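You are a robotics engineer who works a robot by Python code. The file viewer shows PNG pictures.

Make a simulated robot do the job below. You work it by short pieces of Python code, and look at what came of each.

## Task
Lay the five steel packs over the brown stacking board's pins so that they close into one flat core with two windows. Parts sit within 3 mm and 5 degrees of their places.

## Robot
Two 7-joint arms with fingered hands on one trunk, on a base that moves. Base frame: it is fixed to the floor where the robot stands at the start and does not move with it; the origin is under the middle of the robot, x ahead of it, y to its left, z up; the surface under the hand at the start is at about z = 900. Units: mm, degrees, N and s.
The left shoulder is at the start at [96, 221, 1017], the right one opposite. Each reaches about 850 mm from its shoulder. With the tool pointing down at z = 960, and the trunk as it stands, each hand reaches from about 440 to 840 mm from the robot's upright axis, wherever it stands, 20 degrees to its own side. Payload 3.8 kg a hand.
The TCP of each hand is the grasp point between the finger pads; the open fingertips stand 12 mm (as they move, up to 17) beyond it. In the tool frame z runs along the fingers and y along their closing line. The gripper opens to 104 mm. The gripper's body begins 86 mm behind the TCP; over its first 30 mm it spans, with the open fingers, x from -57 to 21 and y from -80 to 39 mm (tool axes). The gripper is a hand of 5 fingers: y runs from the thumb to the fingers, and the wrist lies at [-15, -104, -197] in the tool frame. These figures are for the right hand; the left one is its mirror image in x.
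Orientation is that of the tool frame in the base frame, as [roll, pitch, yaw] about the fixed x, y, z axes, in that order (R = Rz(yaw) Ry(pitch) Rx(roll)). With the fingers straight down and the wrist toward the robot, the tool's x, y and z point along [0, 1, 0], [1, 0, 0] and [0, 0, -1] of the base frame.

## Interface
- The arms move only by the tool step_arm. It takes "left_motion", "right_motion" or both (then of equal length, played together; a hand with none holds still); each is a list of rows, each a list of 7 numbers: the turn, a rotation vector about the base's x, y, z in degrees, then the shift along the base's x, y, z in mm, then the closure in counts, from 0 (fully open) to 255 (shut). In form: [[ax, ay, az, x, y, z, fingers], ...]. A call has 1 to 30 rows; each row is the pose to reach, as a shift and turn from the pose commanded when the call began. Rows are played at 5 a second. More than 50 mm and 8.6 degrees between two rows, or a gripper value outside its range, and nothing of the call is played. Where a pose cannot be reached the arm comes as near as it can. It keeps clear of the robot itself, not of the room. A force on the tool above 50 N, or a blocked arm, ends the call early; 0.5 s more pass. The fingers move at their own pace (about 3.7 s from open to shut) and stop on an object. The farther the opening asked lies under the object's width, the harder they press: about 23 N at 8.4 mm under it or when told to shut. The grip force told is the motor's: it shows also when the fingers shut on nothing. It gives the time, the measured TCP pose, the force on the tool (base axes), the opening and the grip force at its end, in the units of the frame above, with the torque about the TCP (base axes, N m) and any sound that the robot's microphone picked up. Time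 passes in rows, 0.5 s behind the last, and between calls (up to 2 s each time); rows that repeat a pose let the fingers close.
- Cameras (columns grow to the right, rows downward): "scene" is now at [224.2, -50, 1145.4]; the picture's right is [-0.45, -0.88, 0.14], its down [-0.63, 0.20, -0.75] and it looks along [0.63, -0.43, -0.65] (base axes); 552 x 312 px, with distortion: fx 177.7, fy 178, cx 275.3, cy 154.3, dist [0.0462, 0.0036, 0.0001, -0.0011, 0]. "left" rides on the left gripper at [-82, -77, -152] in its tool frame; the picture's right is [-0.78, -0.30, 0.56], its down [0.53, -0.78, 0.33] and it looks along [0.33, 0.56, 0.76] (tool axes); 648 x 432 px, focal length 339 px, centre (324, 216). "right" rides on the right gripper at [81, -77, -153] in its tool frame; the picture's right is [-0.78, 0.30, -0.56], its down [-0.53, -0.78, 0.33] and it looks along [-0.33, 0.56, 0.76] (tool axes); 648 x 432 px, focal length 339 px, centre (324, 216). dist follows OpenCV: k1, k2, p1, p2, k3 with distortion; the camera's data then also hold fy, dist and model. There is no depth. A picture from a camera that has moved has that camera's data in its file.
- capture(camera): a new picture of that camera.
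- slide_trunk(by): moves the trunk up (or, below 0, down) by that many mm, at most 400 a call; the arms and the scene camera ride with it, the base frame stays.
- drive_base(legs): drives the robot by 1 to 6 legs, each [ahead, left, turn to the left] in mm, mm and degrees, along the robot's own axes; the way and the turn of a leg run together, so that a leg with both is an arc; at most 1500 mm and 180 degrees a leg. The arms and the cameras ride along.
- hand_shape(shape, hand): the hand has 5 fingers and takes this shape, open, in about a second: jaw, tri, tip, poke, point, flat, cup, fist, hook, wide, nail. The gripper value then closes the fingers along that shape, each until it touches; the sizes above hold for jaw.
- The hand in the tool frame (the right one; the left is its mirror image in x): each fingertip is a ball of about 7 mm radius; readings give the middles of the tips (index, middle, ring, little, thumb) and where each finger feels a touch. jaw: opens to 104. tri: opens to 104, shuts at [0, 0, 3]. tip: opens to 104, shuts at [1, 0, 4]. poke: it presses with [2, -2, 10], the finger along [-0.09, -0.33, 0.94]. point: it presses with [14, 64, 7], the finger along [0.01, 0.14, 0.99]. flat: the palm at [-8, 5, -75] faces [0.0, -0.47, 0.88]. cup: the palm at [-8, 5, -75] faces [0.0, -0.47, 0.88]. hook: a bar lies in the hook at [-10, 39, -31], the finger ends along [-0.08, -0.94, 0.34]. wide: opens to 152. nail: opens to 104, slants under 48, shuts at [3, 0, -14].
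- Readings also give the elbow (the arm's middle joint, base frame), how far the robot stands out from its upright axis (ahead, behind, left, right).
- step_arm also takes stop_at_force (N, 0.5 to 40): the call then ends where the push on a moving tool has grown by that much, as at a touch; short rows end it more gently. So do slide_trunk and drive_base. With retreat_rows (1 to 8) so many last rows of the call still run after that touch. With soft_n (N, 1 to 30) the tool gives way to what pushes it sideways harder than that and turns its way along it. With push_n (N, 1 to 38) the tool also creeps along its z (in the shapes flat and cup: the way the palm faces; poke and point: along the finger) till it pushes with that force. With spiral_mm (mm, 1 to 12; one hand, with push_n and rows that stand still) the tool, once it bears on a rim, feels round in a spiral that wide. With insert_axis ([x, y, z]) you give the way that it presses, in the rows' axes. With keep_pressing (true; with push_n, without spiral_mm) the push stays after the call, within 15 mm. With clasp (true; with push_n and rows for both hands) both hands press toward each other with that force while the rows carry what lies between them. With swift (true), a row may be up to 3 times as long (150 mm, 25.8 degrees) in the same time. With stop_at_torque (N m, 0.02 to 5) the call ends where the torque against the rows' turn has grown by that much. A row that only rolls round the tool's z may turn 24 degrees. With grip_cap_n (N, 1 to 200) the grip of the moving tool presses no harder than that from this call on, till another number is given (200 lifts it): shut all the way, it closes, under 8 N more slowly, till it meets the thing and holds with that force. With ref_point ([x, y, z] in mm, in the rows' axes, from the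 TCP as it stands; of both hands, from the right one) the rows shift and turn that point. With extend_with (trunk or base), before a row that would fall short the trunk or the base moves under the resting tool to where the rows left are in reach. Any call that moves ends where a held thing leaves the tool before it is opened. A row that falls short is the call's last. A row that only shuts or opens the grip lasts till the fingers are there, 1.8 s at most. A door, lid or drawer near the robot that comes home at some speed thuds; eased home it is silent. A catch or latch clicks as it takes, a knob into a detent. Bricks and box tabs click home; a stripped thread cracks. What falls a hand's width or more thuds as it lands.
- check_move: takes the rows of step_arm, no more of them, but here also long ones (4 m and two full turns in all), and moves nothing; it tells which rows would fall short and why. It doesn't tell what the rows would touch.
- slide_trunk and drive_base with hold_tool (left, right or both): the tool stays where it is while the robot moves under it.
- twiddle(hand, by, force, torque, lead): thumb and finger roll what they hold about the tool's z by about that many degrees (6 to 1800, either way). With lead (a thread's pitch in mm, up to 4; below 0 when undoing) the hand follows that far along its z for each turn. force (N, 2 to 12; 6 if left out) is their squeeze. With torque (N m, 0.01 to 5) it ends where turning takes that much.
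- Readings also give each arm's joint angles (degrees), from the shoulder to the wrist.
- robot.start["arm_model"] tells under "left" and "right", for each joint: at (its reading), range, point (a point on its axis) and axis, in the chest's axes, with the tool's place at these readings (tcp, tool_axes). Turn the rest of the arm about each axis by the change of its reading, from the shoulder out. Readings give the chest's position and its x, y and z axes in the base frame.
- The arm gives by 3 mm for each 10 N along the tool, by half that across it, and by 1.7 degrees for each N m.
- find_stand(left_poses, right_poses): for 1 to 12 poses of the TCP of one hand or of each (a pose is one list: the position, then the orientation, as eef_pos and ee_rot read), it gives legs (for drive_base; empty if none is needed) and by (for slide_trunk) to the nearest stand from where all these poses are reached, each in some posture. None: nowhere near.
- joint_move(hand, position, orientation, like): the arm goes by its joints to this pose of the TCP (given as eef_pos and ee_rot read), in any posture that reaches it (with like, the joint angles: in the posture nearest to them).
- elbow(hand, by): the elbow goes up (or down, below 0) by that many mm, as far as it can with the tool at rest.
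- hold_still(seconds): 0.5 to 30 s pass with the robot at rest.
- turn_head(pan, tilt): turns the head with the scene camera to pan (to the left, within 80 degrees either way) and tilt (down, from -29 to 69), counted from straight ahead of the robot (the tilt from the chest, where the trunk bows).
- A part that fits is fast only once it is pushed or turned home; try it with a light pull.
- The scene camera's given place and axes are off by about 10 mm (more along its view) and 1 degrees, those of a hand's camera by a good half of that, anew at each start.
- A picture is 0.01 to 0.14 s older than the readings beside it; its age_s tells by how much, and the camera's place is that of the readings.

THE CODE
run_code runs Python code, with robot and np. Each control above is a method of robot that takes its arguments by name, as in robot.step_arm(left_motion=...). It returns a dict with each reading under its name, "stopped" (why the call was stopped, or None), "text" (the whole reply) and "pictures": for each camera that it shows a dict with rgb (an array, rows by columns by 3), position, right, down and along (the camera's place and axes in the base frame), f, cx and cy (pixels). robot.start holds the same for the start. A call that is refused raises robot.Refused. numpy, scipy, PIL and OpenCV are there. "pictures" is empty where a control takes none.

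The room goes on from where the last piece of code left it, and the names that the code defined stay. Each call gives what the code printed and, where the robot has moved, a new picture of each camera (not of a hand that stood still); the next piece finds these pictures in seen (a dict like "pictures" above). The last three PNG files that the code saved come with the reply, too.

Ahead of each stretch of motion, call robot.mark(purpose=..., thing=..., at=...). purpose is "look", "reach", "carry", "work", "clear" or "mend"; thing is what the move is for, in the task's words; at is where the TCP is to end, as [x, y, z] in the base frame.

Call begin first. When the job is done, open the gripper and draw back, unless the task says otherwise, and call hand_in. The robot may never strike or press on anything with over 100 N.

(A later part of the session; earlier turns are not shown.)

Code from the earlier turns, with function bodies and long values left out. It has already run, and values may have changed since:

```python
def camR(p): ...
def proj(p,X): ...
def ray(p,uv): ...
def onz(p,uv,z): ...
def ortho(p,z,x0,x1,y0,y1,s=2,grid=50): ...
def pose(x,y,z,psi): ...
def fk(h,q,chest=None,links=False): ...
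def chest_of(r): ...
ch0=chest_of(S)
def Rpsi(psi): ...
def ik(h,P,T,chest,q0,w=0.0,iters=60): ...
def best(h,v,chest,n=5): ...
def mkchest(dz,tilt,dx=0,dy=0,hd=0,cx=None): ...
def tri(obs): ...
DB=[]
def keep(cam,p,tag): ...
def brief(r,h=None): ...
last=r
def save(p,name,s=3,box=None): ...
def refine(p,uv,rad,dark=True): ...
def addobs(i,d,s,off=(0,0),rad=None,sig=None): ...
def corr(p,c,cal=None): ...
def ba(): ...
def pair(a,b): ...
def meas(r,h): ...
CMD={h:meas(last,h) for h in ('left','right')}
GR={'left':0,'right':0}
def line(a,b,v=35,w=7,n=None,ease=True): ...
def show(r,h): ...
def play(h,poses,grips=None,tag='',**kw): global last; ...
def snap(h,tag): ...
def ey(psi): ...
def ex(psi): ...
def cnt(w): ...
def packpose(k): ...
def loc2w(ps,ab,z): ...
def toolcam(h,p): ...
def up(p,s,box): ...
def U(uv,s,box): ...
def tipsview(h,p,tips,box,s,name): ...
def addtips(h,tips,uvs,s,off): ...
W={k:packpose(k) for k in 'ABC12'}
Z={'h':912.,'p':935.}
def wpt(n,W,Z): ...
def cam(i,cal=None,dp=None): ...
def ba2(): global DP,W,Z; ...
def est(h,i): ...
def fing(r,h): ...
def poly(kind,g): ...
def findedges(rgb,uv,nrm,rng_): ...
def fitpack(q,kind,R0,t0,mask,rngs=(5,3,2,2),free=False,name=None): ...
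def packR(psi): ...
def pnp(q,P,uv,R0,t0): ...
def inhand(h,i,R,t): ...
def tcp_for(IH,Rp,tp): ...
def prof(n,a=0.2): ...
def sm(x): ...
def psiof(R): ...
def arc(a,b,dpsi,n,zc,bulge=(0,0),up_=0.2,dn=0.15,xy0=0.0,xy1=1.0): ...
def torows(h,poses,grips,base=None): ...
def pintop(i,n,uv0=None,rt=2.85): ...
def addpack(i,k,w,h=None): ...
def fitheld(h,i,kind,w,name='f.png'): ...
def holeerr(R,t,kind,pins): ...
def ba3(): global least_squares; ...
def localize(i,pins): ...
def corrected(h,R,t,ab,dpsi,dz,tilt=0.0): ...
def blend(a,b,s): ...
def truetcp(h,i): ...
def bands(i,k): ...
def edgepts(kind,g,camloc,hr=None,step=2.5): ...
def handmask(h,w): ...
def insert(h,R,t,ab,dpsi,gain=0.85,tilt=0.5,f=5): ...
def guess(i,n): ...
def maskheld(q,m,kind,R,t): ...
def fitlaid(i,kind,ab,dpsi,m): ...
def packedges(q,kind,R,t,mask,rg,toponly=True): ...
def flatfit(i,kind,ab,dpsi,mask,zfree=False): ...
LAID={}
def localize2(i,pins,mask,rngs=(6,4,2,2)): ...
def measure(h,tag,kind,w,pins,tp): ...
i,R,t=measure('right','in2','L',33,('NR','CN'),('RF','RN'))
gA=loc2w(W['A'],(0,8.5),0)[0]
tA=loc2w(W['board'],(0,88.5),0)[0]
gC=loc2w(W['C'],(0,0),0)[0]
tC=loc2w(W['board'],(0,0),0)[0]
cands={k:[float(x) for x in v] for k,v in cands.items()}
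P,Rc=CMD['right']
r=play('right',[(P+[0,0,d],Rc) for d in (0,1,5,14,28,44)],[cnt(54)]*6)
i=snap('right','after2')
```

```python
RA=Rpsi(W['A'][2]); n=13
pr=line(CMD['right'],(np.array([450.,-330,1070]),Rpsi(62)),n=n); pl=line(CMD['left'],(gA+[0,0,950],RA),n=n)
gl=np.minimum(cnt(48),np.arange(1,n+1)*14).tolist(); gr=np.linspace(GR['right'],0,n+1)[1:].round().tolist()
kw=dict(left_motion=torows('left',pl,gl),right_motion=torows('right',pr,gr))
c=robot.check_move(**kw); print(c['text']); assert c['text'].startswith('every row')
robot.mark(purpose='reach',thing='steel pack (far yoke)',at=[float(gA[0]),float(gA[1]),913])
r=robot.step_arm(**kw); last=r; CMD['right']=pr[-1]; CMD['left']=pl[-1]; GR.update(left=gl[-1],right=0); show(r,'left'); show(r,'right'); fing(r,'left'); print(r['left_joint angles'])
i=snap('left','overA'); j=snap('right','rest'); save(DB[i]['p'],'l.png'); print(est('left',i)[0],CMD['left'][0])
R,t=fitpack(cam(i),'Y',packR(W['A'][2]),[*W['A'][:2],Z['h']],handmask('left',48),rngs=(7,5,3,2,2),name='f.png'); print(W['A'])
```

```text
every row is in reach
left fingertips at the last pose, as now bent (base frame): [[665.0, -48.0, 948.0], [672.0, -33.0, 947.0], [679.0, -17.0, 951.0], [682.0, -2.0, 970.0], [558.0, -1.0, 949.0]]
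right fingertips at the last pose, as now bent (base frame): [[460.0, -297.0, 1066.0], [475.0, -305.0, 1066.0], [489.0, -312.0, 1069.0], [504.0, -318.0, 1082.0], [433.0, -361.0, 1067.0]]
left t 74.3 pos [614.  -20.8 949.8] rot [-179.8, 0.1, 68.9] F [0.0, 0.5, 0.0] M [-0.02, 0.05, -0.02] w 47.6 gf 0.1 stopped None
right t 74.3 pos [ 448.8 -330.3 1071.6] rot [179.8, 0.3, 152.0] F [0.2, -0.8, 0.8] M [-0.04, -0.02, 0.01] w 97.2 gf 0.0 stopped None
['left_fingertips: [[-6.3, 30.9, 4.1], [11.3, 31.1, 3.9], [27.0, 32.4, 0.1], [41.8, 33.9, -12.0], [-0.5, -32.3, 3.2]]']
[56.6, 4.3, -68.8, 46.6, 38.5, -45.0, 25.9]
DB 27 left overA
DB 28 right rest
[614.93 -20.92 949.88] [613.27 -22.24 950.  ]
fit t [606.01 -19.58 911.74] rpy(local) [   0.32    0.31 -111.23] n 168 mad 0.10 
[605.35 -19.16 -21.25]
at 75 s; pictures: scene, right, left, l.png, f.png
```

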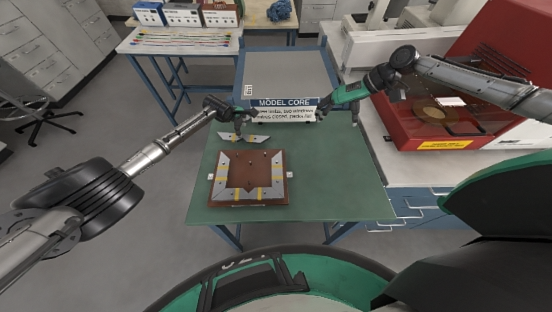

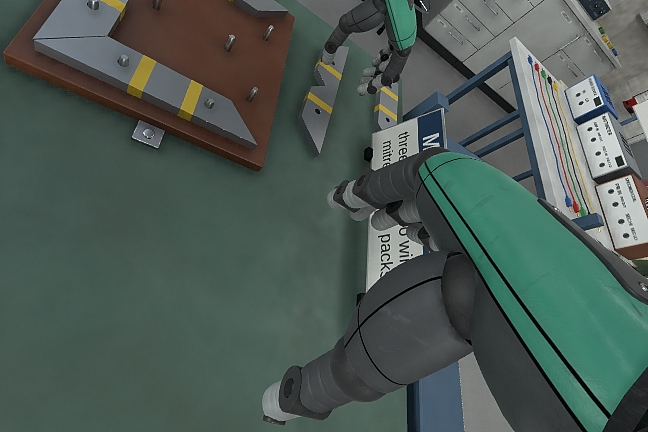

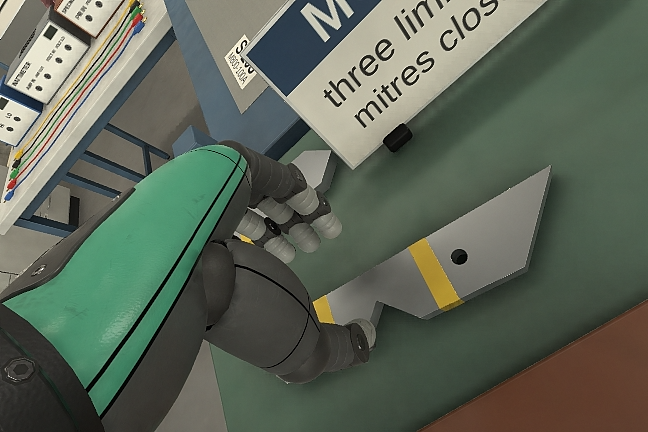

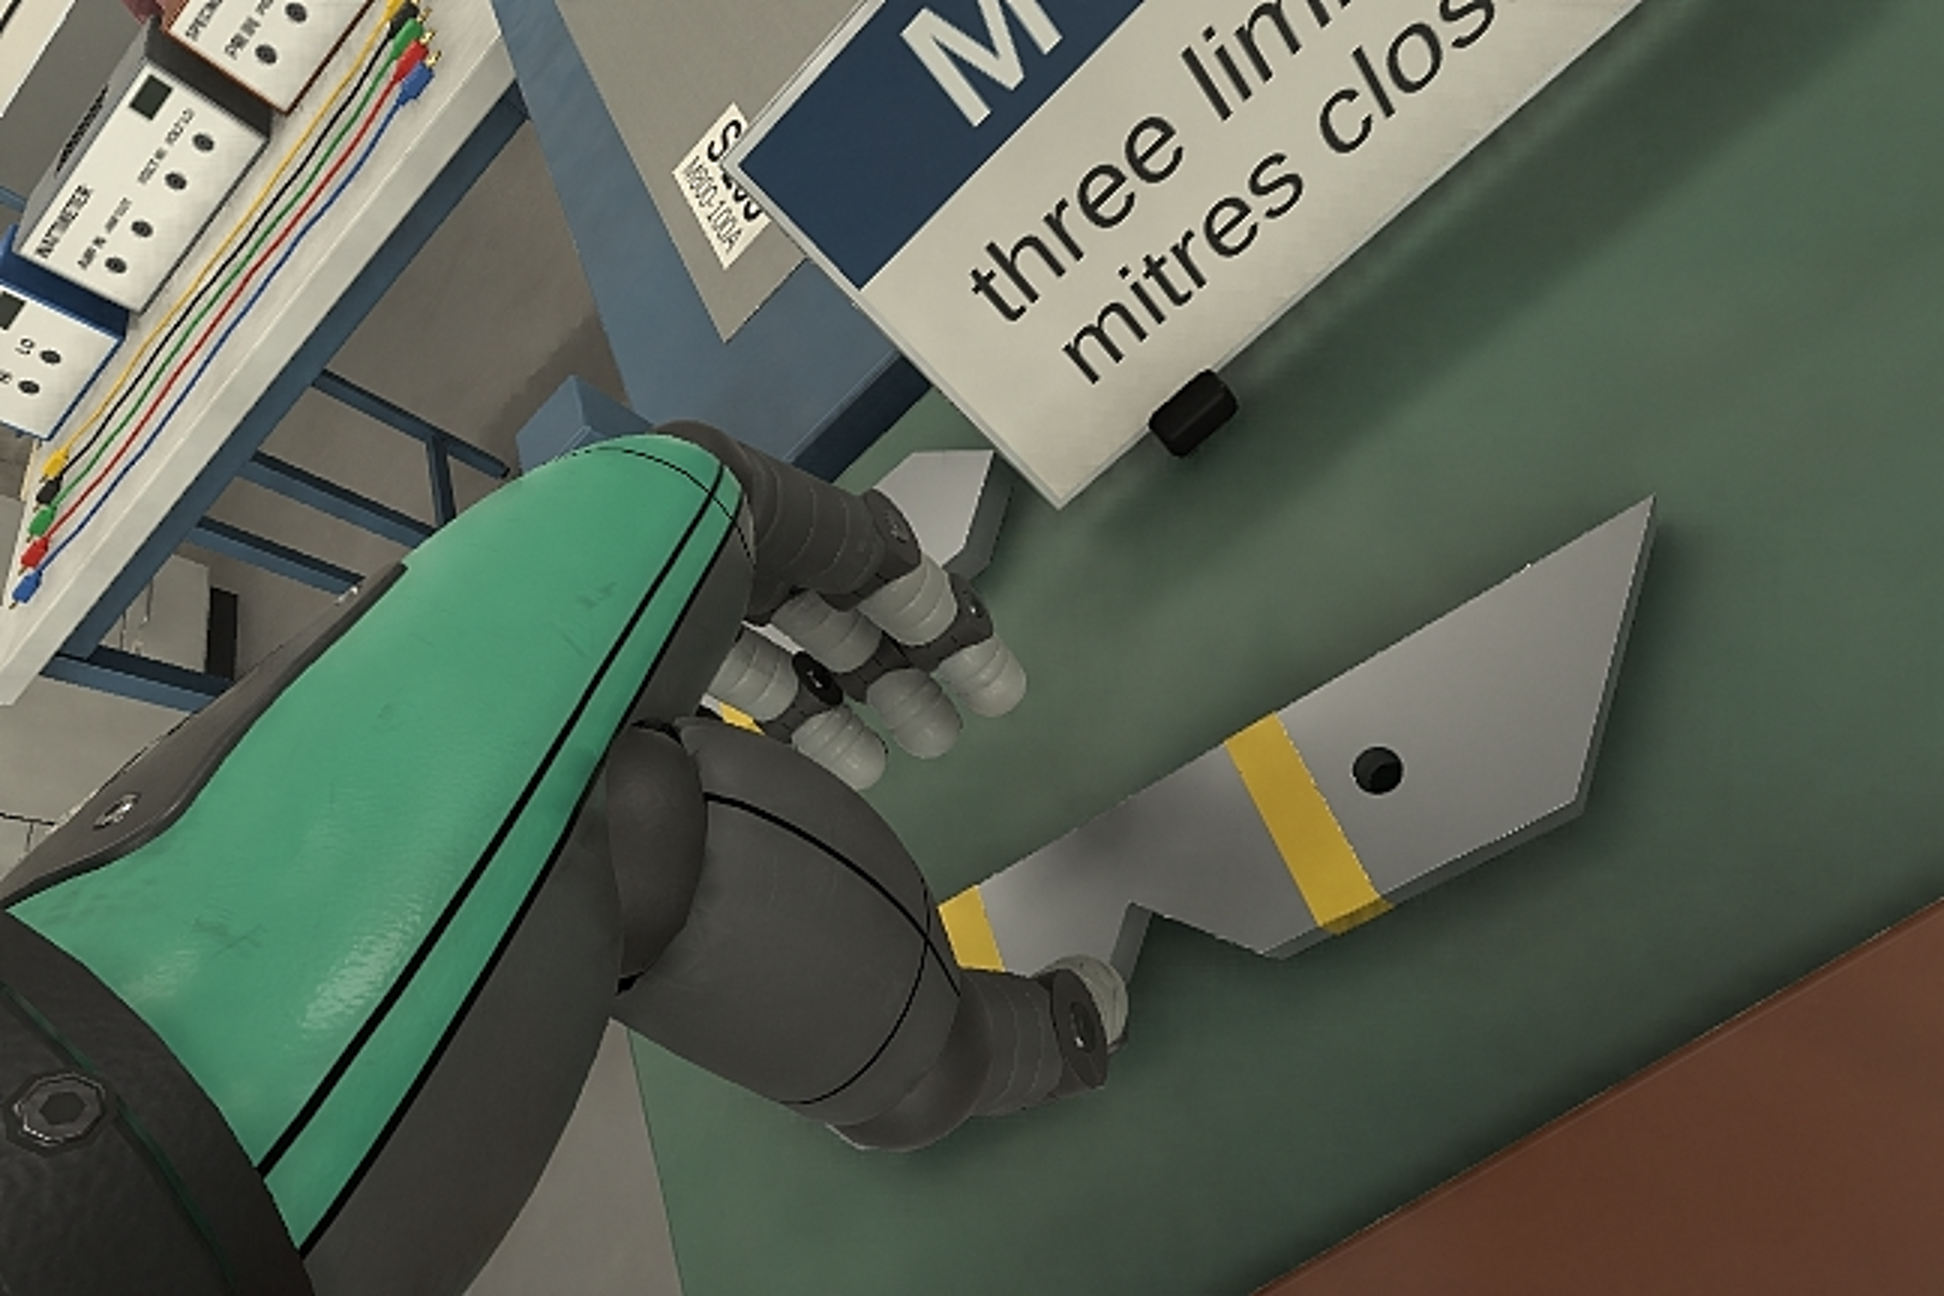

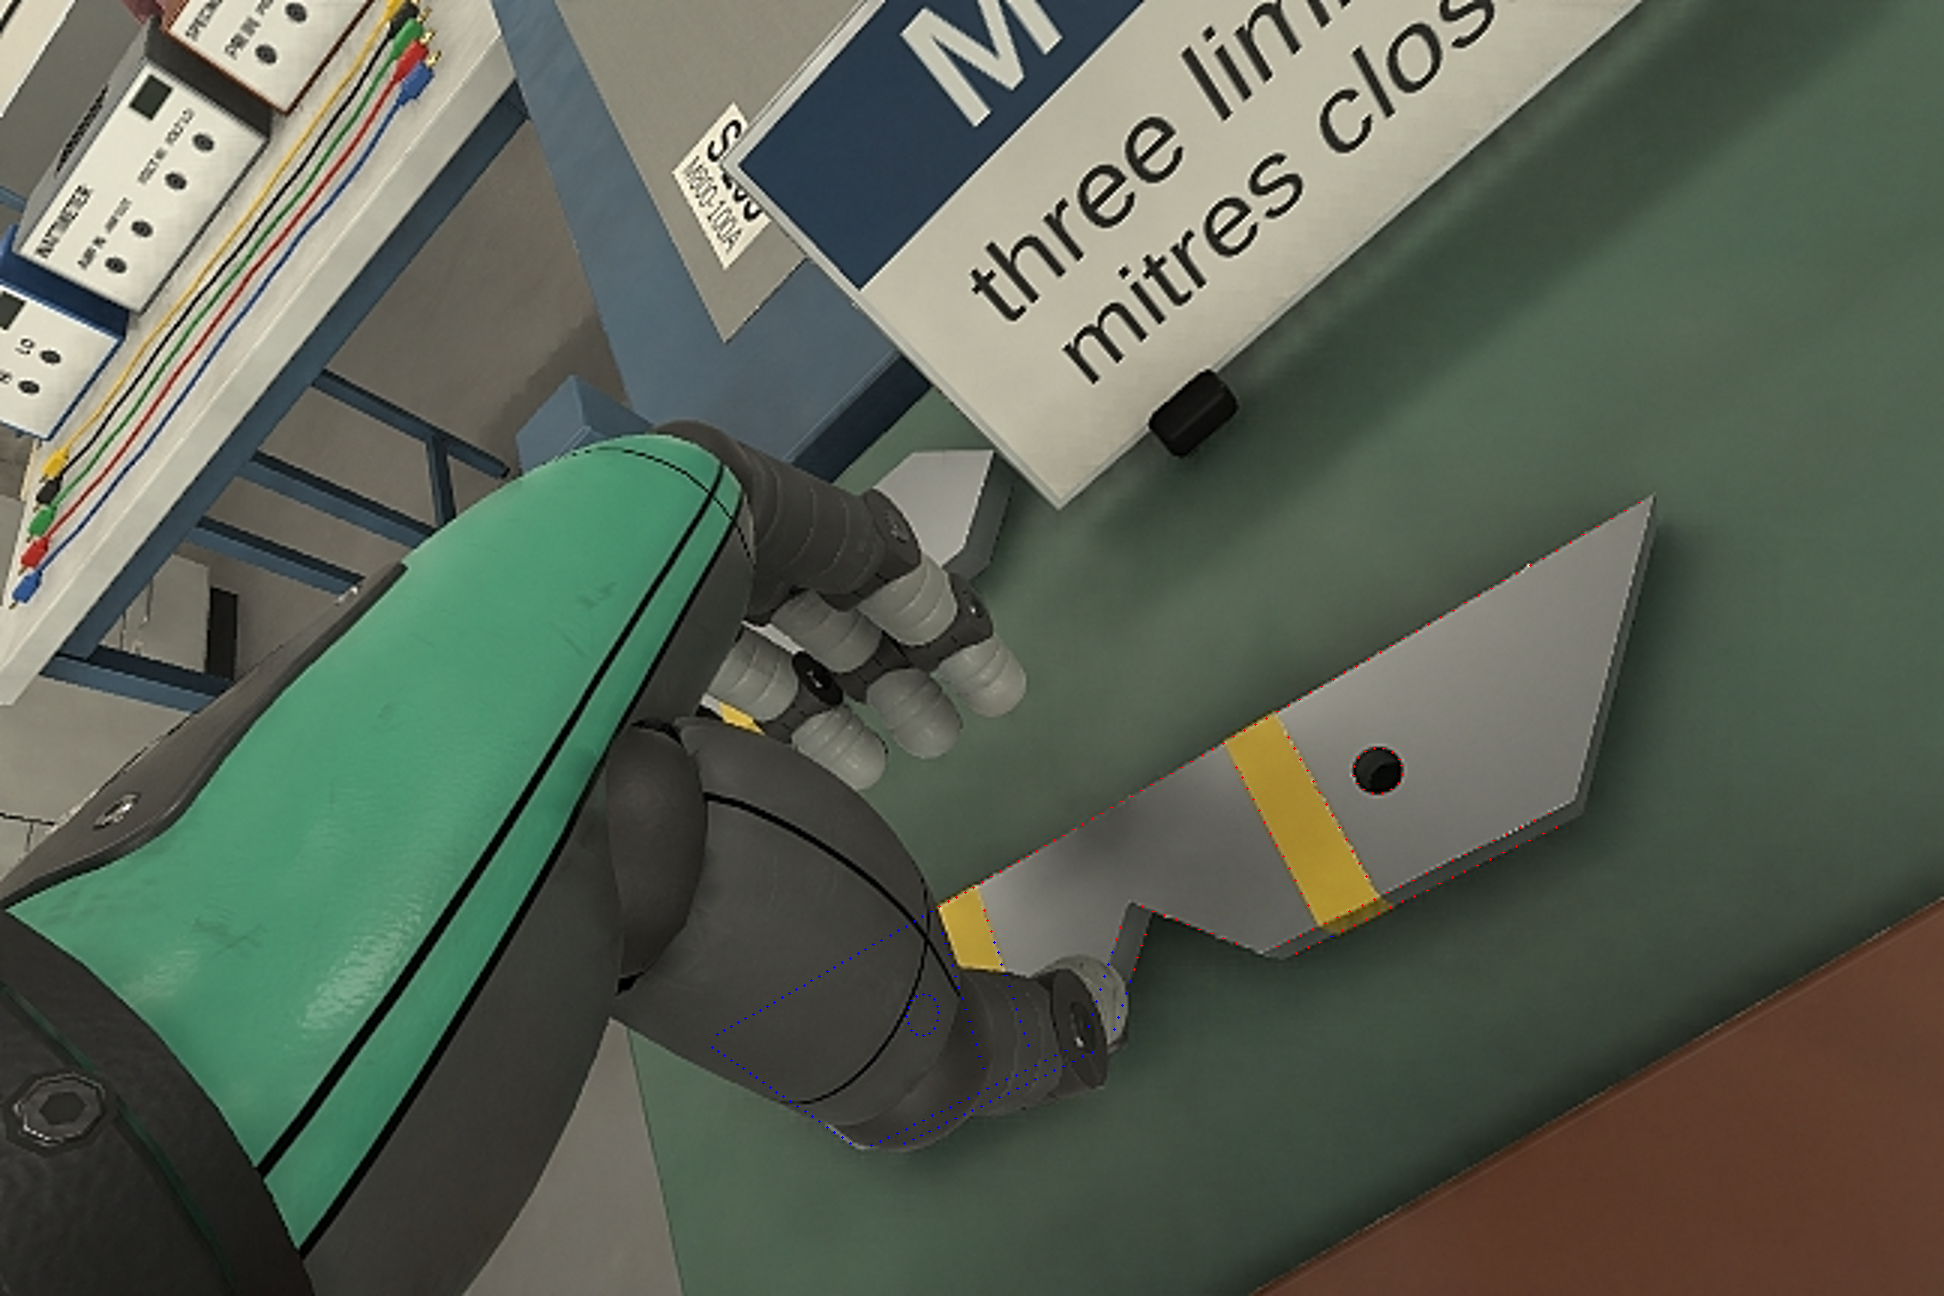

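```python
addpack(27,'A',48); addobs(27,dict(cC3=(996,450),cC2=(912,452),cC4=(965,547)),3,sig=0.8)
addtips('left',DB[27]['r']['left_fingertips'],[(993,683),(928,724),(855,757)],3,(0,0))
ba3()
for nm,a,b,c in (('top',(1472,452),(721,160),(545,187)),('bot',(1547,641),(1058,510),(561,337))):
    print(nm,tri([(cam(2),(np.array(a)+.5)/3-.5),(cam(27),(np.array(b)+.5)/3-.5),(cam(0),(np.array(c)+.5)/3-.5)]))
print('C tip',loc2w(W['C'],(-80,0),912))
tp=truetcp('left',27)[0]; print(tp); CMD['left']=(0.5*(CMD['left'][0]+tp),CMD['left'][1])
gA=loc2w(W['A'],(0,8.2),0)[0]
r=play('left',[(gA+[0,0,z],RA) for z in (945,940,935,930,925,921,917.5,915,913.6,912.8)],stop_at_force=4); fing(r,'left')
if r['left_eef_pos'][2]<915.5 and not r['stopped']:
    r=play('left',[(gA+[0,0,912.8],RA)]*4,[170,200,230,255]); fing(r,'left')
i=snap('left','gripA')
R,t=fitpack(cam(i),'Y',packR(W['A'][2]),[*W['A'][:2],Z['h']],handmask('left',18),rngs=(7,5,3,2,2),name='f.png')
IH=inhand('left',i,R,t); print(IH[1])
```

```text
fit t [606.01 -19.58 911.74] rpy(local) [   0.32    0.31 -111.23] n 168 mad 0.10 
rms 0.41250357805981014
[[ 2.06 -3.29  1.1   0.59  0.11  0.28]
 [ 0.78 -1.7   4.16 -0.45  0.47 -0.14]
 [-7.83  1.73  2.81 -0.1   0.14 -0.06]]
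sd [1.01 1.1  0.82 0.12 0.11 0.1  0.46 0.37 0.47 0.08 0.1  0.08 0.81 0.91 0.87 0.2  0.17 0.16 0.47 0.55]
{'h': np.float64(911.6953657017582), 'p': np.float64(934.6463081478438)}
A [605.44 -19.53 -21.27] [0.42 0.46 0.17]
B [ 297.19 -330.04  -12.08] [0.4  0.37 0.1 ]
C [739.66  -0.91 -16.83] [0.61 0.66 0.36]
1 [ 384.07 -324.62  -16.15] [0.41 0.35 0.13]
2 [ 443.74 -367.21  -10.95] [0.45 0.37 0.11]
board [418.58 -18.   -13.82] [0.3  0.31 0.1 ]
outlier 27 cC2 [ 0.89 -0.36]
top (array([ 725.32,  -85.19, 1010.48]), [array([ 0.2, -0.2]), array([ 0.6, -0.7]), array([-0.4,  0. ])])
bot (array([689.95, -75.11, 905.3 ]), [array([-1.5,  0.3]), array([1.3, 0.7]), array([ 0.5, -0.3])])
C tip [[716.5  -77.48 912.  ]]
[615.49 -20.97 949.89]
left t 79.3 pos [611.8 -22.5 913.6] rot [-179.8, 0.1, 68.9] F [-0.2, 0.6, -0.5] M [-0.03, 0.01, 0.0] w 47.6 gf 0.0 stopped None
['left_fingertips: [[-6.3, 30.9, 4.1], [11.3, 31.1, 3.9], [27.0, 32.4, 0.1], [41.8, 33.9, -12.0], [-0.5, -32.3, 3.2]]']
left t 82.2 pos [612.  -22.4 913.8] rot [-179.8, 0.1, 68.7] F [1.4, -0.8, 0.1] M [-0.02, -0.05, -0.14] w 18.3 gf 23.1 stopped None
['left_fingertips: [[-5.1, 16.5, 4.1], [11.1, 16.4, 4.4], [28.3, 15.0, -0.2], [42.9, 13.3, -11.5], [0.7, -16.1, 1.8]]', 'left_touch: [[-5.5, 11.4, 3.9], [11.2, 11.0, 4.5], [27.7, 11.1, 0.9], -, [0.3, -12.2, 2.6]]']
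DB 29 left gripA
fit t [603.87 -20.   912.  ] rpy(local) [   0.22    0.24 -111.19] n 186 mad 0.10 
[ 0.07 -8.61  1.51]
at 83 s; pictures: scene, left, f.png
```

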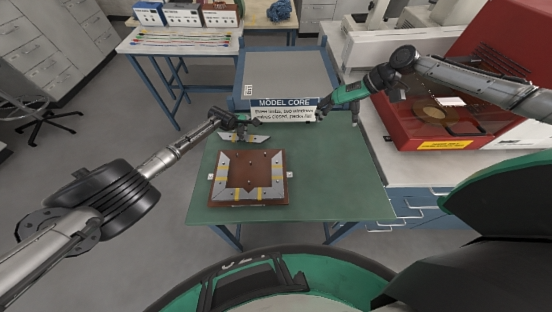

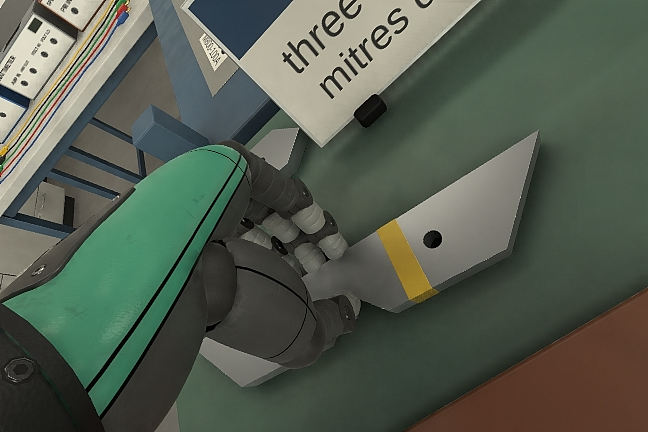

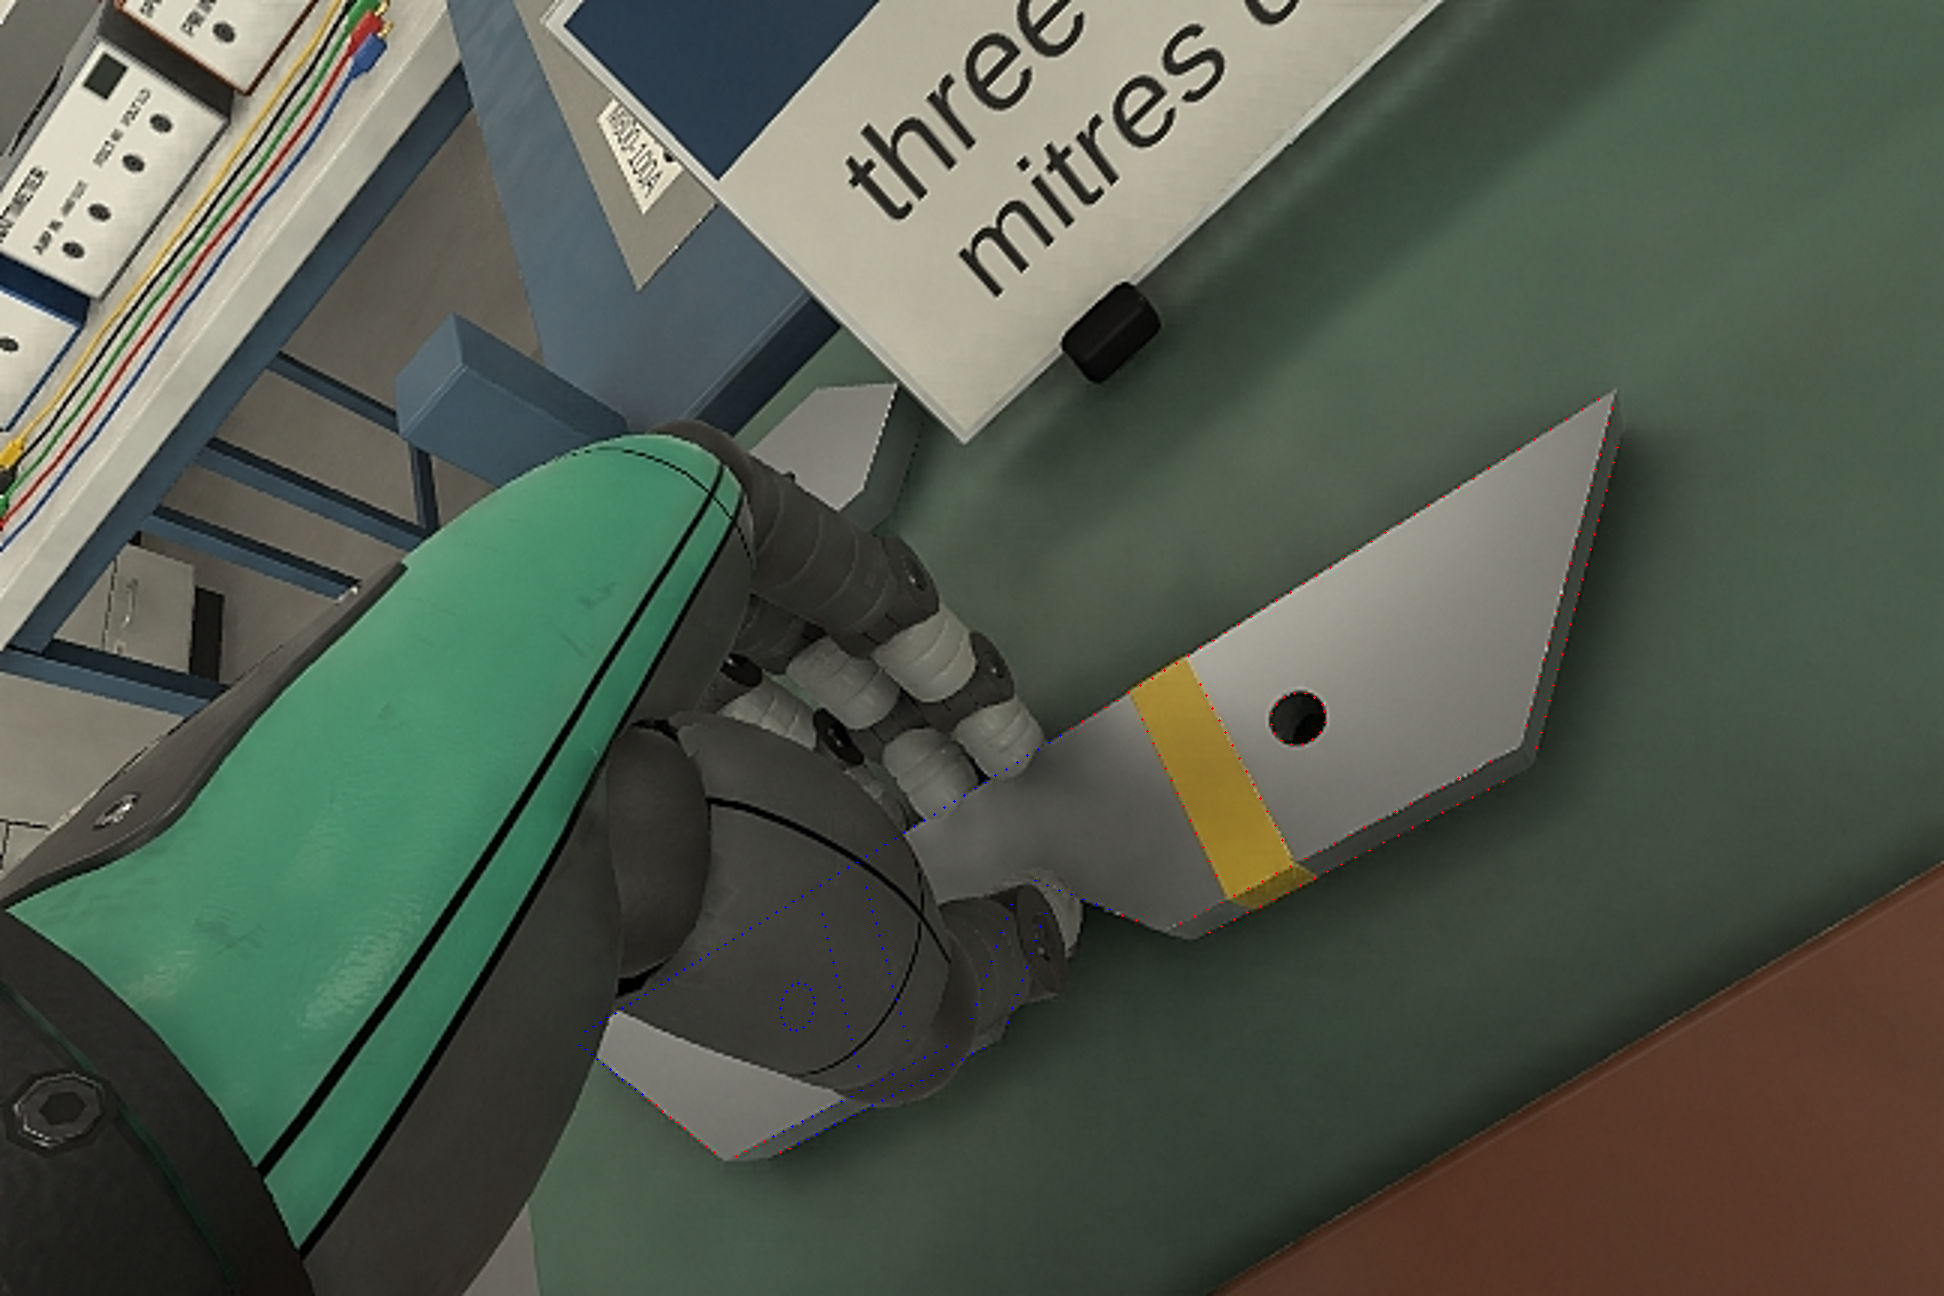

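```python
def relaid():
    localize(13,dict(RN=None,CN=None,NR=(606,779))); LAID.clear(); LAID['B']=flatfit(13,'Y',(0,-80),180,handmask('right',33))
    localize(20,dict(FL=None,NL=(366,897),LF=(1027,952))); LAID['1']=flatfit(20,'L',(100,0),-90,handmask('right',50))
    localize2(26,('NR','CN','RF'),handmask('right',50)); LAID['2']=flatfit(26,'L',(-100,0),90,handmask('right',50))
relaid()
goal=tcp_for(IH,packR(W['board'][2]-1),loc2w(W['board'],(0,80),960)[0]); goal=(goal[0],Rpsi(psiof(goal[1]))); print(goal[0],psiof(goal[1]))
robot.mark(purpose='carry',thing='steel pack (far yoke)',at=[float(goal[0][0]),float(goal[0][1]),928])
P,Rc=CMD['left']
ps=[(P+[0,0,d],Rc) for d in (3,9,18)]+arc((P+[0,0,26],Rc),goal,7,10,970,(0,0),up_=0.38,dn=0.35)
c=robot.check_move(left_motion=torows('left',ps,[255]*len(ps))); print(c['text'])
assert c['text'].startswith('every row')
r=play('left',ps); fing(r,'left'); print(r['left_joint angles'])
i,R,t=measure('left','hoverA','Y',18,('RF','CF'),('FL','FR'))
```

```text
pin RN off [-0.02 -0.  ] r 2.67 mad 0.03 n 32
pin CN off [0.   0.03] r 2.64 mad 0.05 n 32
pin NR off [ 0.03 -0.02] r 2.59 mad 0.05 n 32
dp [-0.96  0.51 -0.43 -0.   -0.06 -0.  ] res px [-0.02  0.05 -0.05 -0.02  0.06 -0.04]
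flat Y (0, -80) [-0.38  0.09  0.   -0.05] 128 mad 0.08
pin FL off [ 0.03 -0.03] r 2.66 mad 0.05 n 32
pin NL off [ 0.   -0.01] r 2.63 mad 0.06 n 32
pin LF off [-0.04  0.06] r 2.60 mad 0.08 n 32
dp [-0.37  0.43  0.66 -0.02 -0.02  0.07] res px [-0.04 -0.06 -0.   -0.02  0.04  0.1 ]
flat L (100, 0) [ 0.04 -0.02  0.   -0.57] 149 mad 0.06
pin NR off [-0.02  0.02] r 2.62 mad 0.07 n 32
pin CN off [-0.12 -0.04] r 2.63 mad 0.17 n 32
pin RF off [ 0.17 -0.21] r 2.60 mad 0.06 n 32
dp [ 1.16  0.5   1.16 -0.    0.12  0.01] n 438 mad 0.12 pins [-0.03  0.08  0.17  0.06 -0.04 -0.14]
flat L (-100, 0) [-0.27  0.21  0.    0.09] 145 mad 0.12
[504.57 -39.4  961.47] -14.948350900651382
every row is in reach
left fingertips at the last pose, as now bent (base frame): [[517.0, -49.0, 959.0], [521.0, -33.0, 959.0], [525.0, -18.0, 963.0], [527.0, -2.0, 975.0], [488.0, -35.0, 961.0]]
left t 86.0 pos [504.2 -38.1 961.4] rot [180.0, 0.2, 75.0] F [0.2, 1.0, -5.7] M [-0.01, -0.03, -0.01] w 15.6 gf 22.8 stopped None
['left_fingertips: [[-5.1, 16.5, 4.1], [11.1, 16.4, 4.4], [27.4, 14.1, 0.3], [42.9, 13.3, -11.5], [0.4, -16.8, 2.9]]', 'left_touch: [[-4.6, 12.2, 3.9], [10.6, 11.2, 4.1], [27.0, 9.8, 2.3], -, [-0.4, -12.6, 2.7]]']
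[47.3, 16.8, -72.2, 83.5, 20.8, -63.4, 53.4]
DB 30 left hoverA
pin RF off [0.   0.08] r 2.63 mad 0.07 n 32
pin CF off [0.04 0.19] r 2.66 mad 0.02 n 32
dp [ 0.01 -0.55  1.67  0.01 -0.09 -0.01] n 81 mad 0.13 pins [ 0.02 -0.02  0.11 -0.07]
fit t [497.08 -36.87 958.63] rpy(local) [   0.1    -1.27 -101.06] n 198 mad 0.14 
hole bottom - pin top [ 3.38 -0.58 13.2 ]
hole bottom - pin top [-1.8   0.53 10.77]
tcp err [ 0.97  0.35 -0.47]
at 86 s; pictures: scene, left, f.png
```

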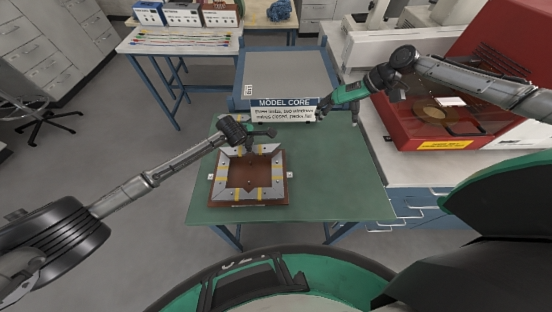

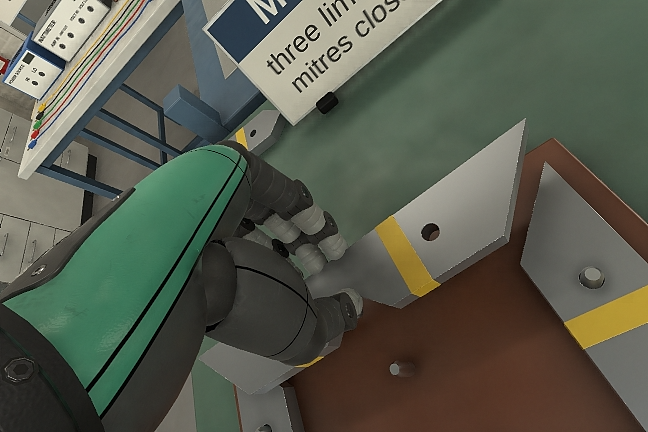

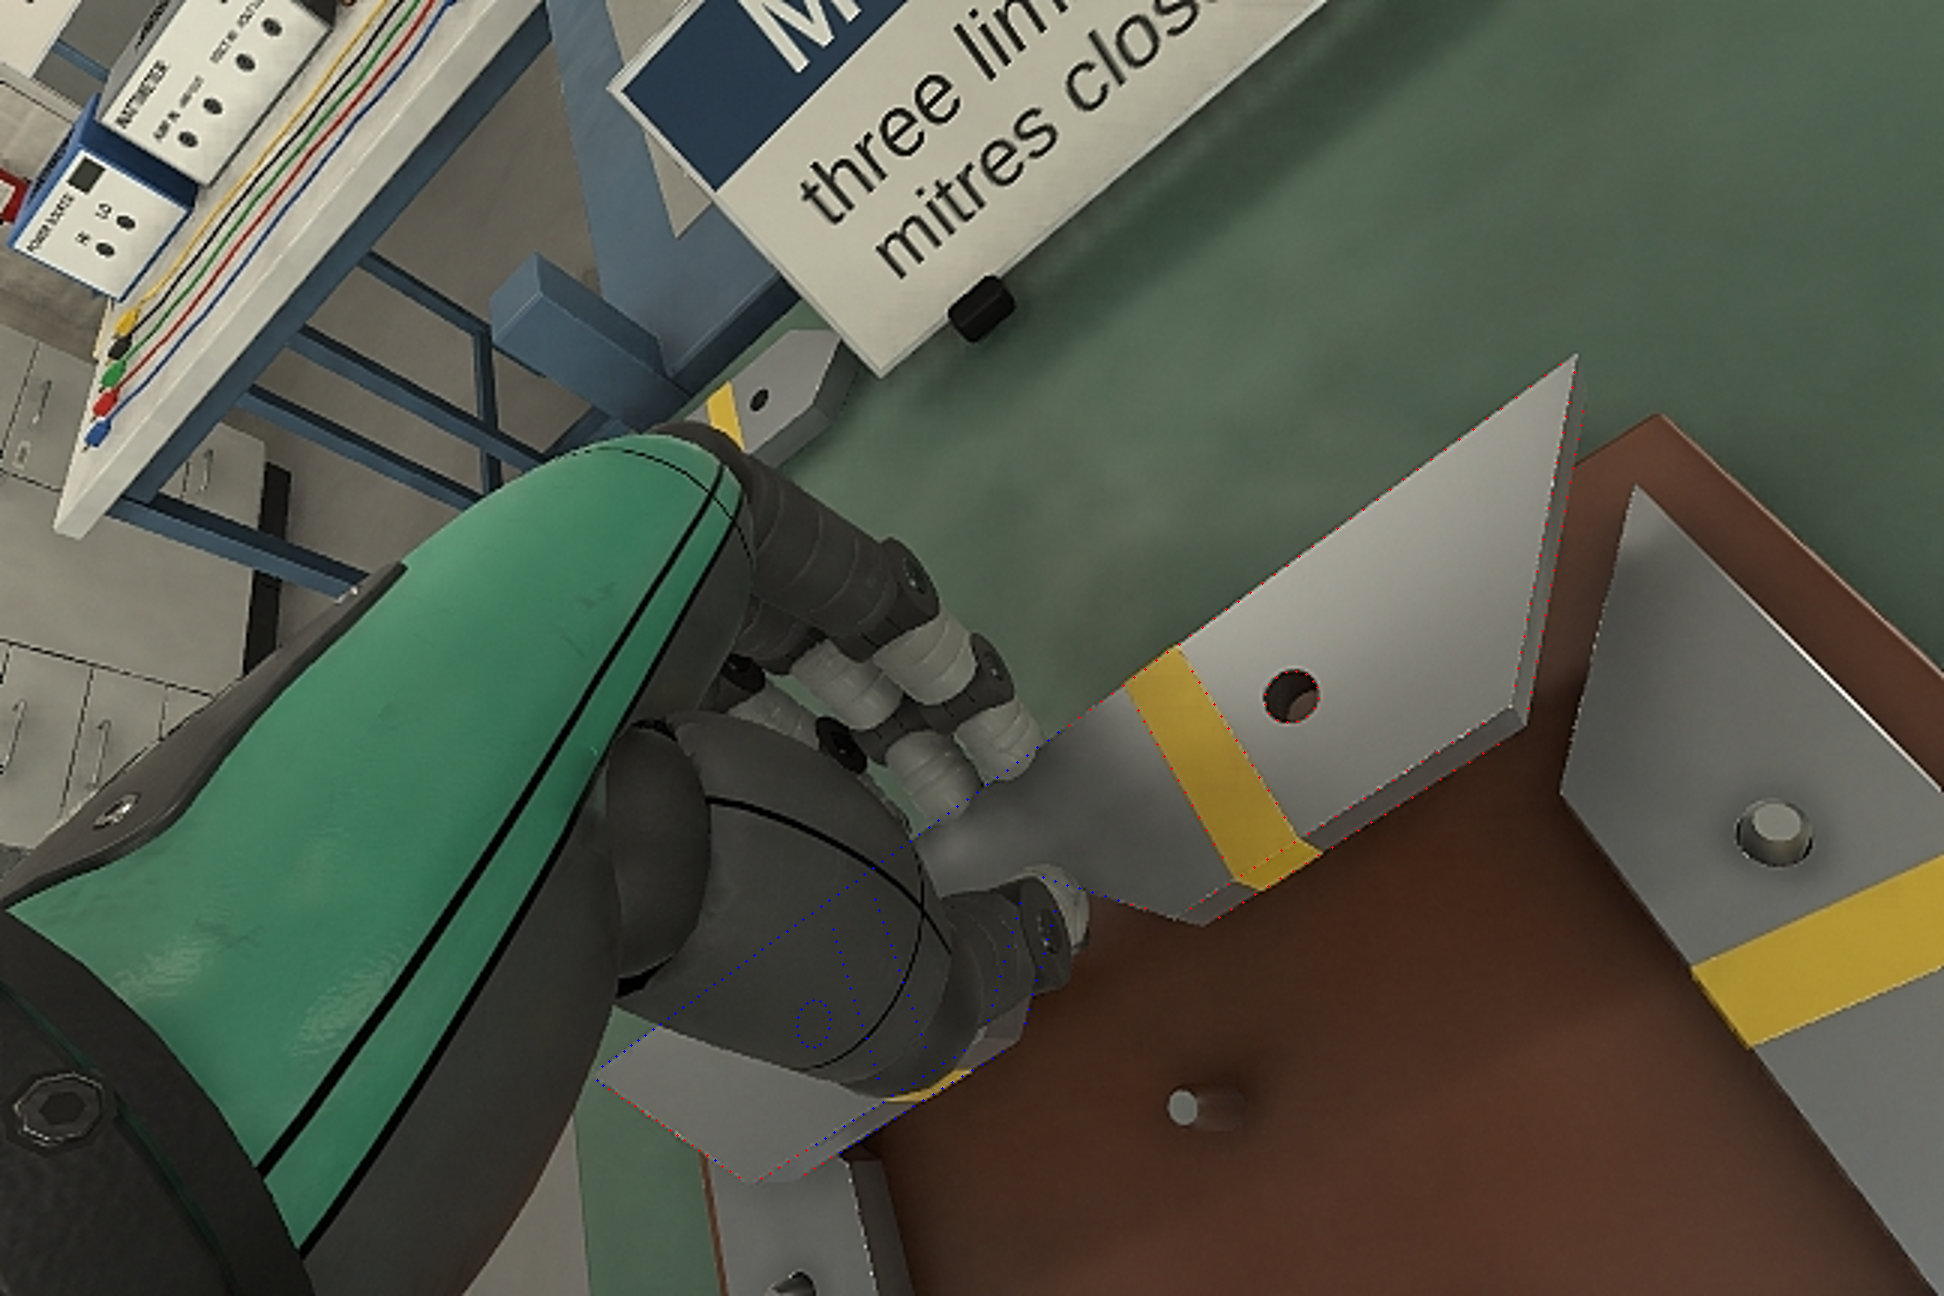

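```python
IH=inhand('left',i,R,t)
g=corrected('left',R,t,(0,80),0,-9,tilt=0.9); g=(g[0]+[0.3,0,0],g[1])
r=play('left',line(CMD['left'],g,n=5))
i,R,t=measure('left','nearA','Y',18,('RF','CF'),('FL','FR'))
```

```text
correction [-0.79  0.02 -9.  ] [ 1.13 -0.16 -2.76]
left t 90.2 pos [502.6 -40.5 954.3] rot [-179.9, -0.9, 72.7] F [-0.5, 0.1, -6.7] M [0.0, -0.03, -0.03] w 15.4 gf 22.8 stopped None
DB 31 left nearA
pin RF off [-0.09 -0.05] r 2.63 mad 0.04 n 32
pin CF off [-0.31 -0.56] r 2.67 mad 0.06 n 32
dp [-0.35 -1.1   0.42  0.05 -0.02 -0.01] n 84 mad 0.15 pins [ 0.04 -0.01 -0.04 -0.03]
fit t [496.01 -37.45 950.51] rpy(local) [  -0.01   -0.8  -104.85] n 192 mad 0.14 
hole bottom - pin top [-1.25 -0.25  4.63]
hole bottom - pin top [ 0.65 -0.75  3.1 ]
tcp err [ 0.26 -0.55  0.37]
at 91 s; pictures: scene, left, f.png
```

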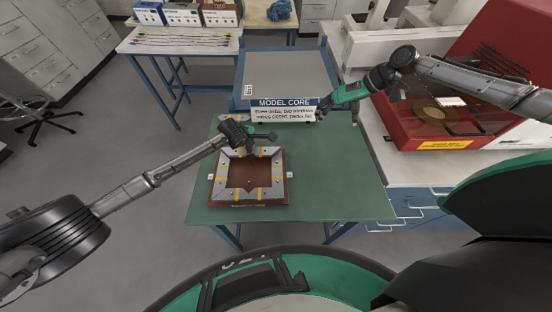

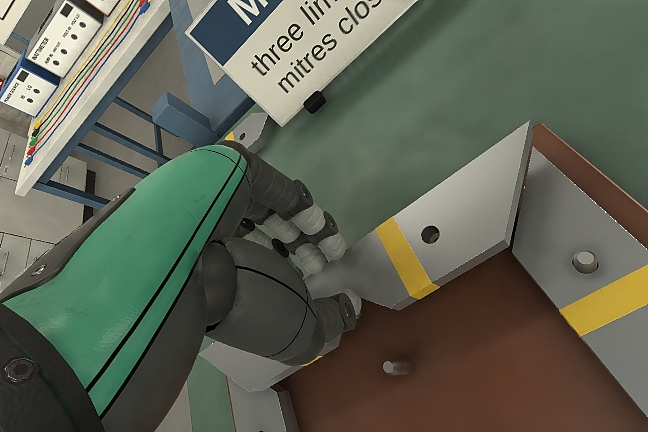

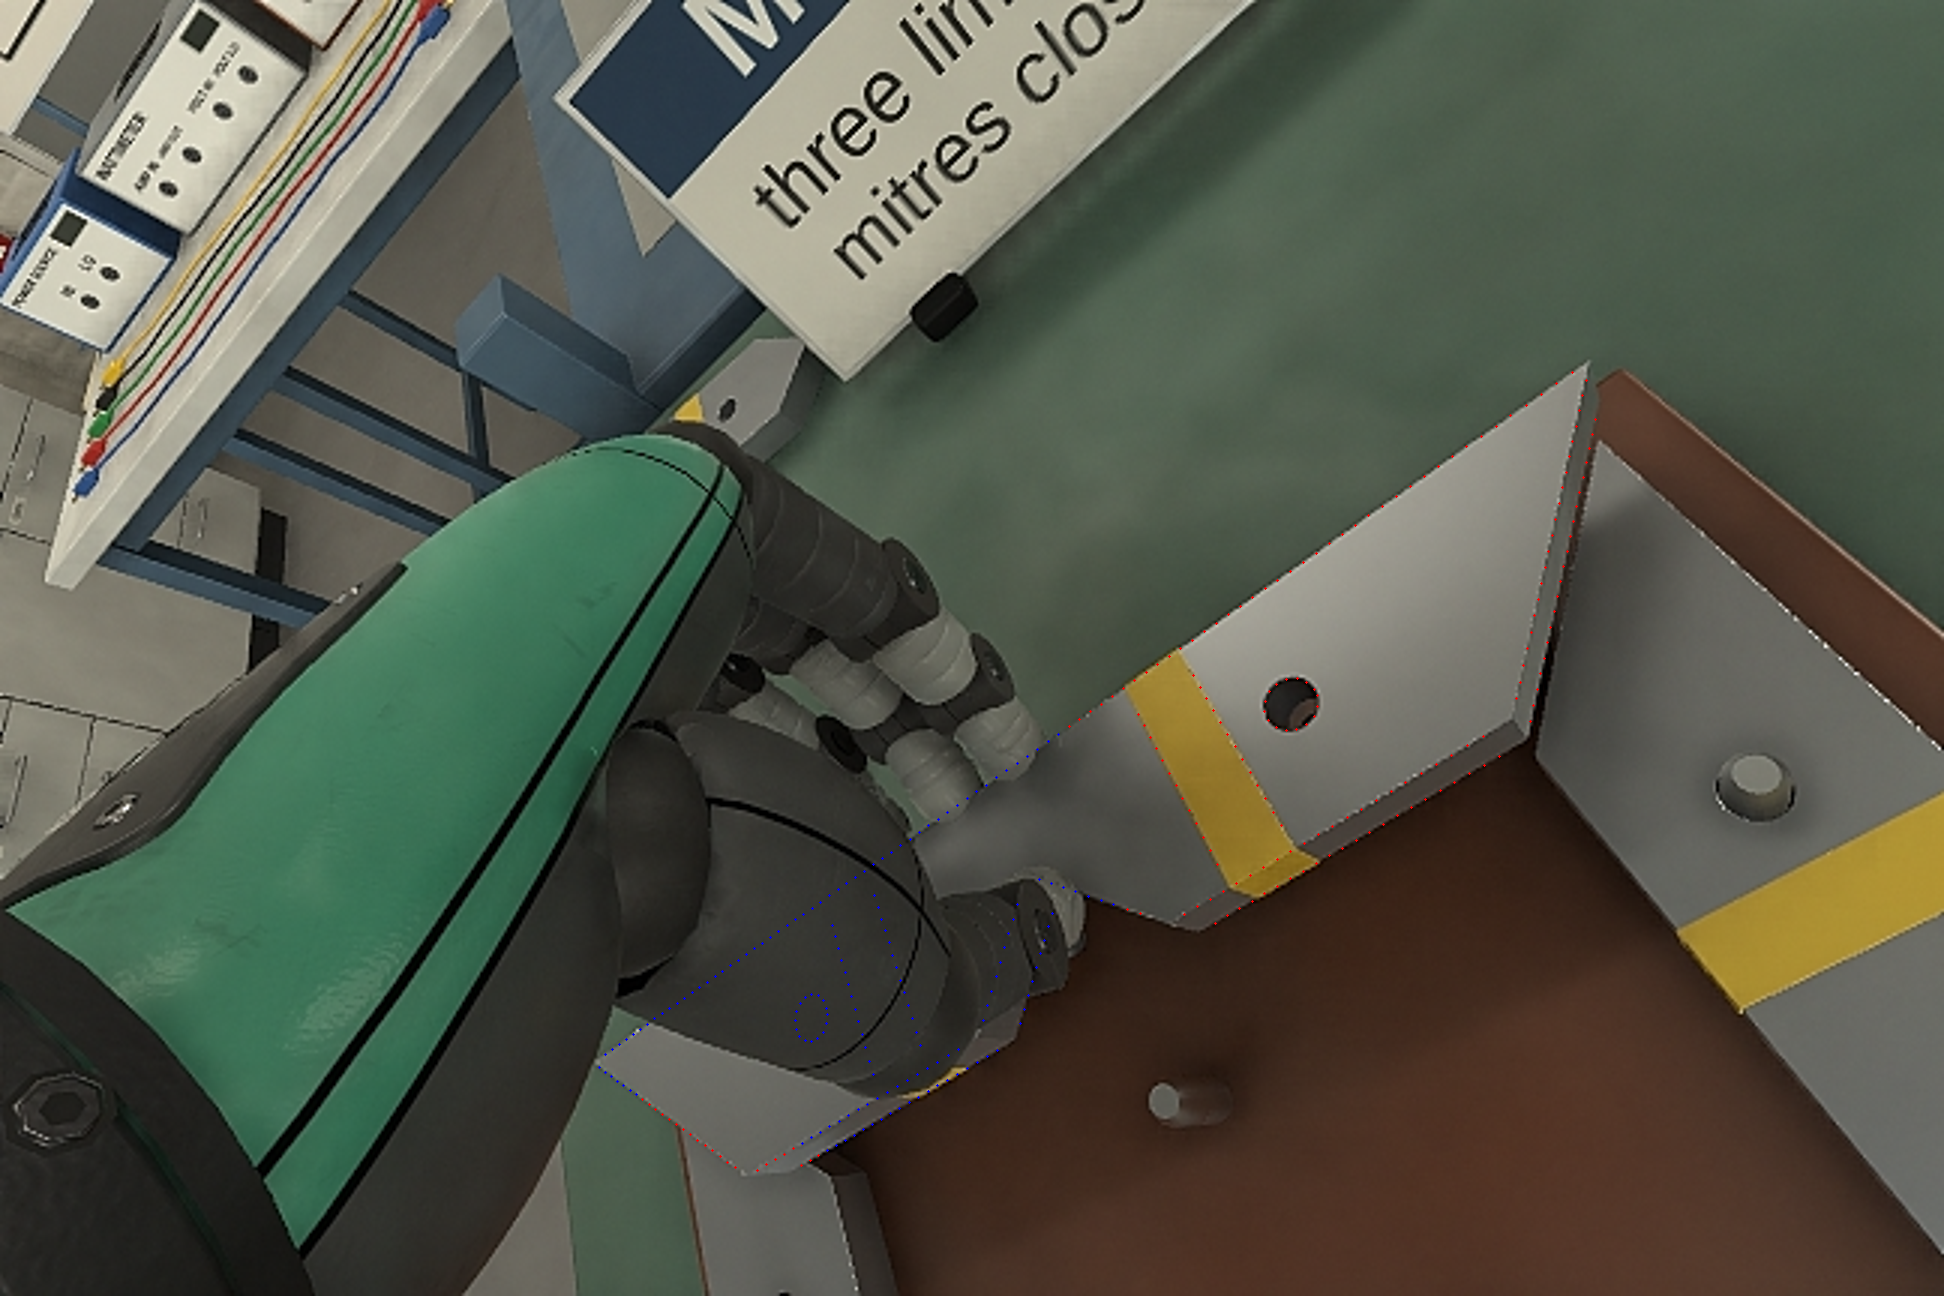

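```python
IH=inhand('left',i,R,t)
for k in range(4):
    i,R,t=measure('left','nearA','Y',18,('RF','CF'),('FL','FR'))
```

```text
DB 32 left nearA
pin RF off [-0.11 -0.05] r 2.62 mad 0.04 n 32
pin CF off [-0.32 -0.59] r 2.67 mad 0.03 n 32
dp [-0.36 -1.07  0.36  0.05 -0.01 -0.01] n 67 mad 0.12 pins [ 0.02 -0.01 -0.03 -0.03]
fit t [494.88 -37.32 950.09] rpy(local) [   1.93   -3.61 -108.21] n 178 mad 0.13 
hole bottom - pin top [-5.25  0.22  6.93]
hole bottom - pin top [ 2.78 -2.31  0.01]
tcp err [ 0.31 -0.48  0.33]
DB 33 left nearA
pin RF off [-0.01  0.02] r 2.64 mad 0.03 n 32
pin CF off [ 0.08 -0.13] r 2.67 mad 0.06 n 32
dp [ 0.1  -0.01  0.74 -0.03 -0.03 -0.07] n 63 mad 0.14 pins [ 0.   -0.01  0.05  0.04]
fit t [494.09 -37.09 947.92] rpy(local) [  -8.05    1.54 -102.99] n 105 mad 0.12 
hole bottom - pin top [-2.95  0.55 -0.09]
hole bottom - pin top [-4.52  0.88  2.88]
tcp err [ 0.17 -0.3   1.44]
DB 34 left nearA
pin RF off [0.04 0.08] r 2.66 mad 0.04 n 32
pin CF off [ 0.31 -0.07] r 2.69 mad 0.02 n 32
dp [ 0.86 -0.38  0.11 -0.07 -0.04 -0.13] n 64 mad 0.12 pins [ 0.02 -0.04  0.14  0.09]
fit t [494.06 -37.07 947.82] rpy(local) [  -7.06    1.45 -103.15] n 102 mad 0.13 
hole bottom - pin top [-2.93  0.54 -0.13]
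hole bottom - pin top [-4.2   0.81  2.66]
tcp err [-0.54 -0.85  2.99]
DB 35 left nearA
pin RF off [0.02 0.09] r 2.65 mad 0.04 n 32
pin CF off [ 0.27 -0.13] r 2.66 mad 0.04 n 32
dp [ 0.89 -0.44  0.01 -0.07 -0.02 -0.13] n 64 mad 0.12 pins [ 0.04 -0.07  0.09  0.1 ]
fit t [493.35 -37.27 949.39] rpy(local) [  -8.07    2.4  -102.62] n 108 mad 0.15 
hole bottom - pin top [-3.31  0.48  0.56]
hole bottom - pin top [-5.58  0.91  5.18]
tcp err [-0.41 -0.36  2.67]
at 96 s; pictures: f.png
```

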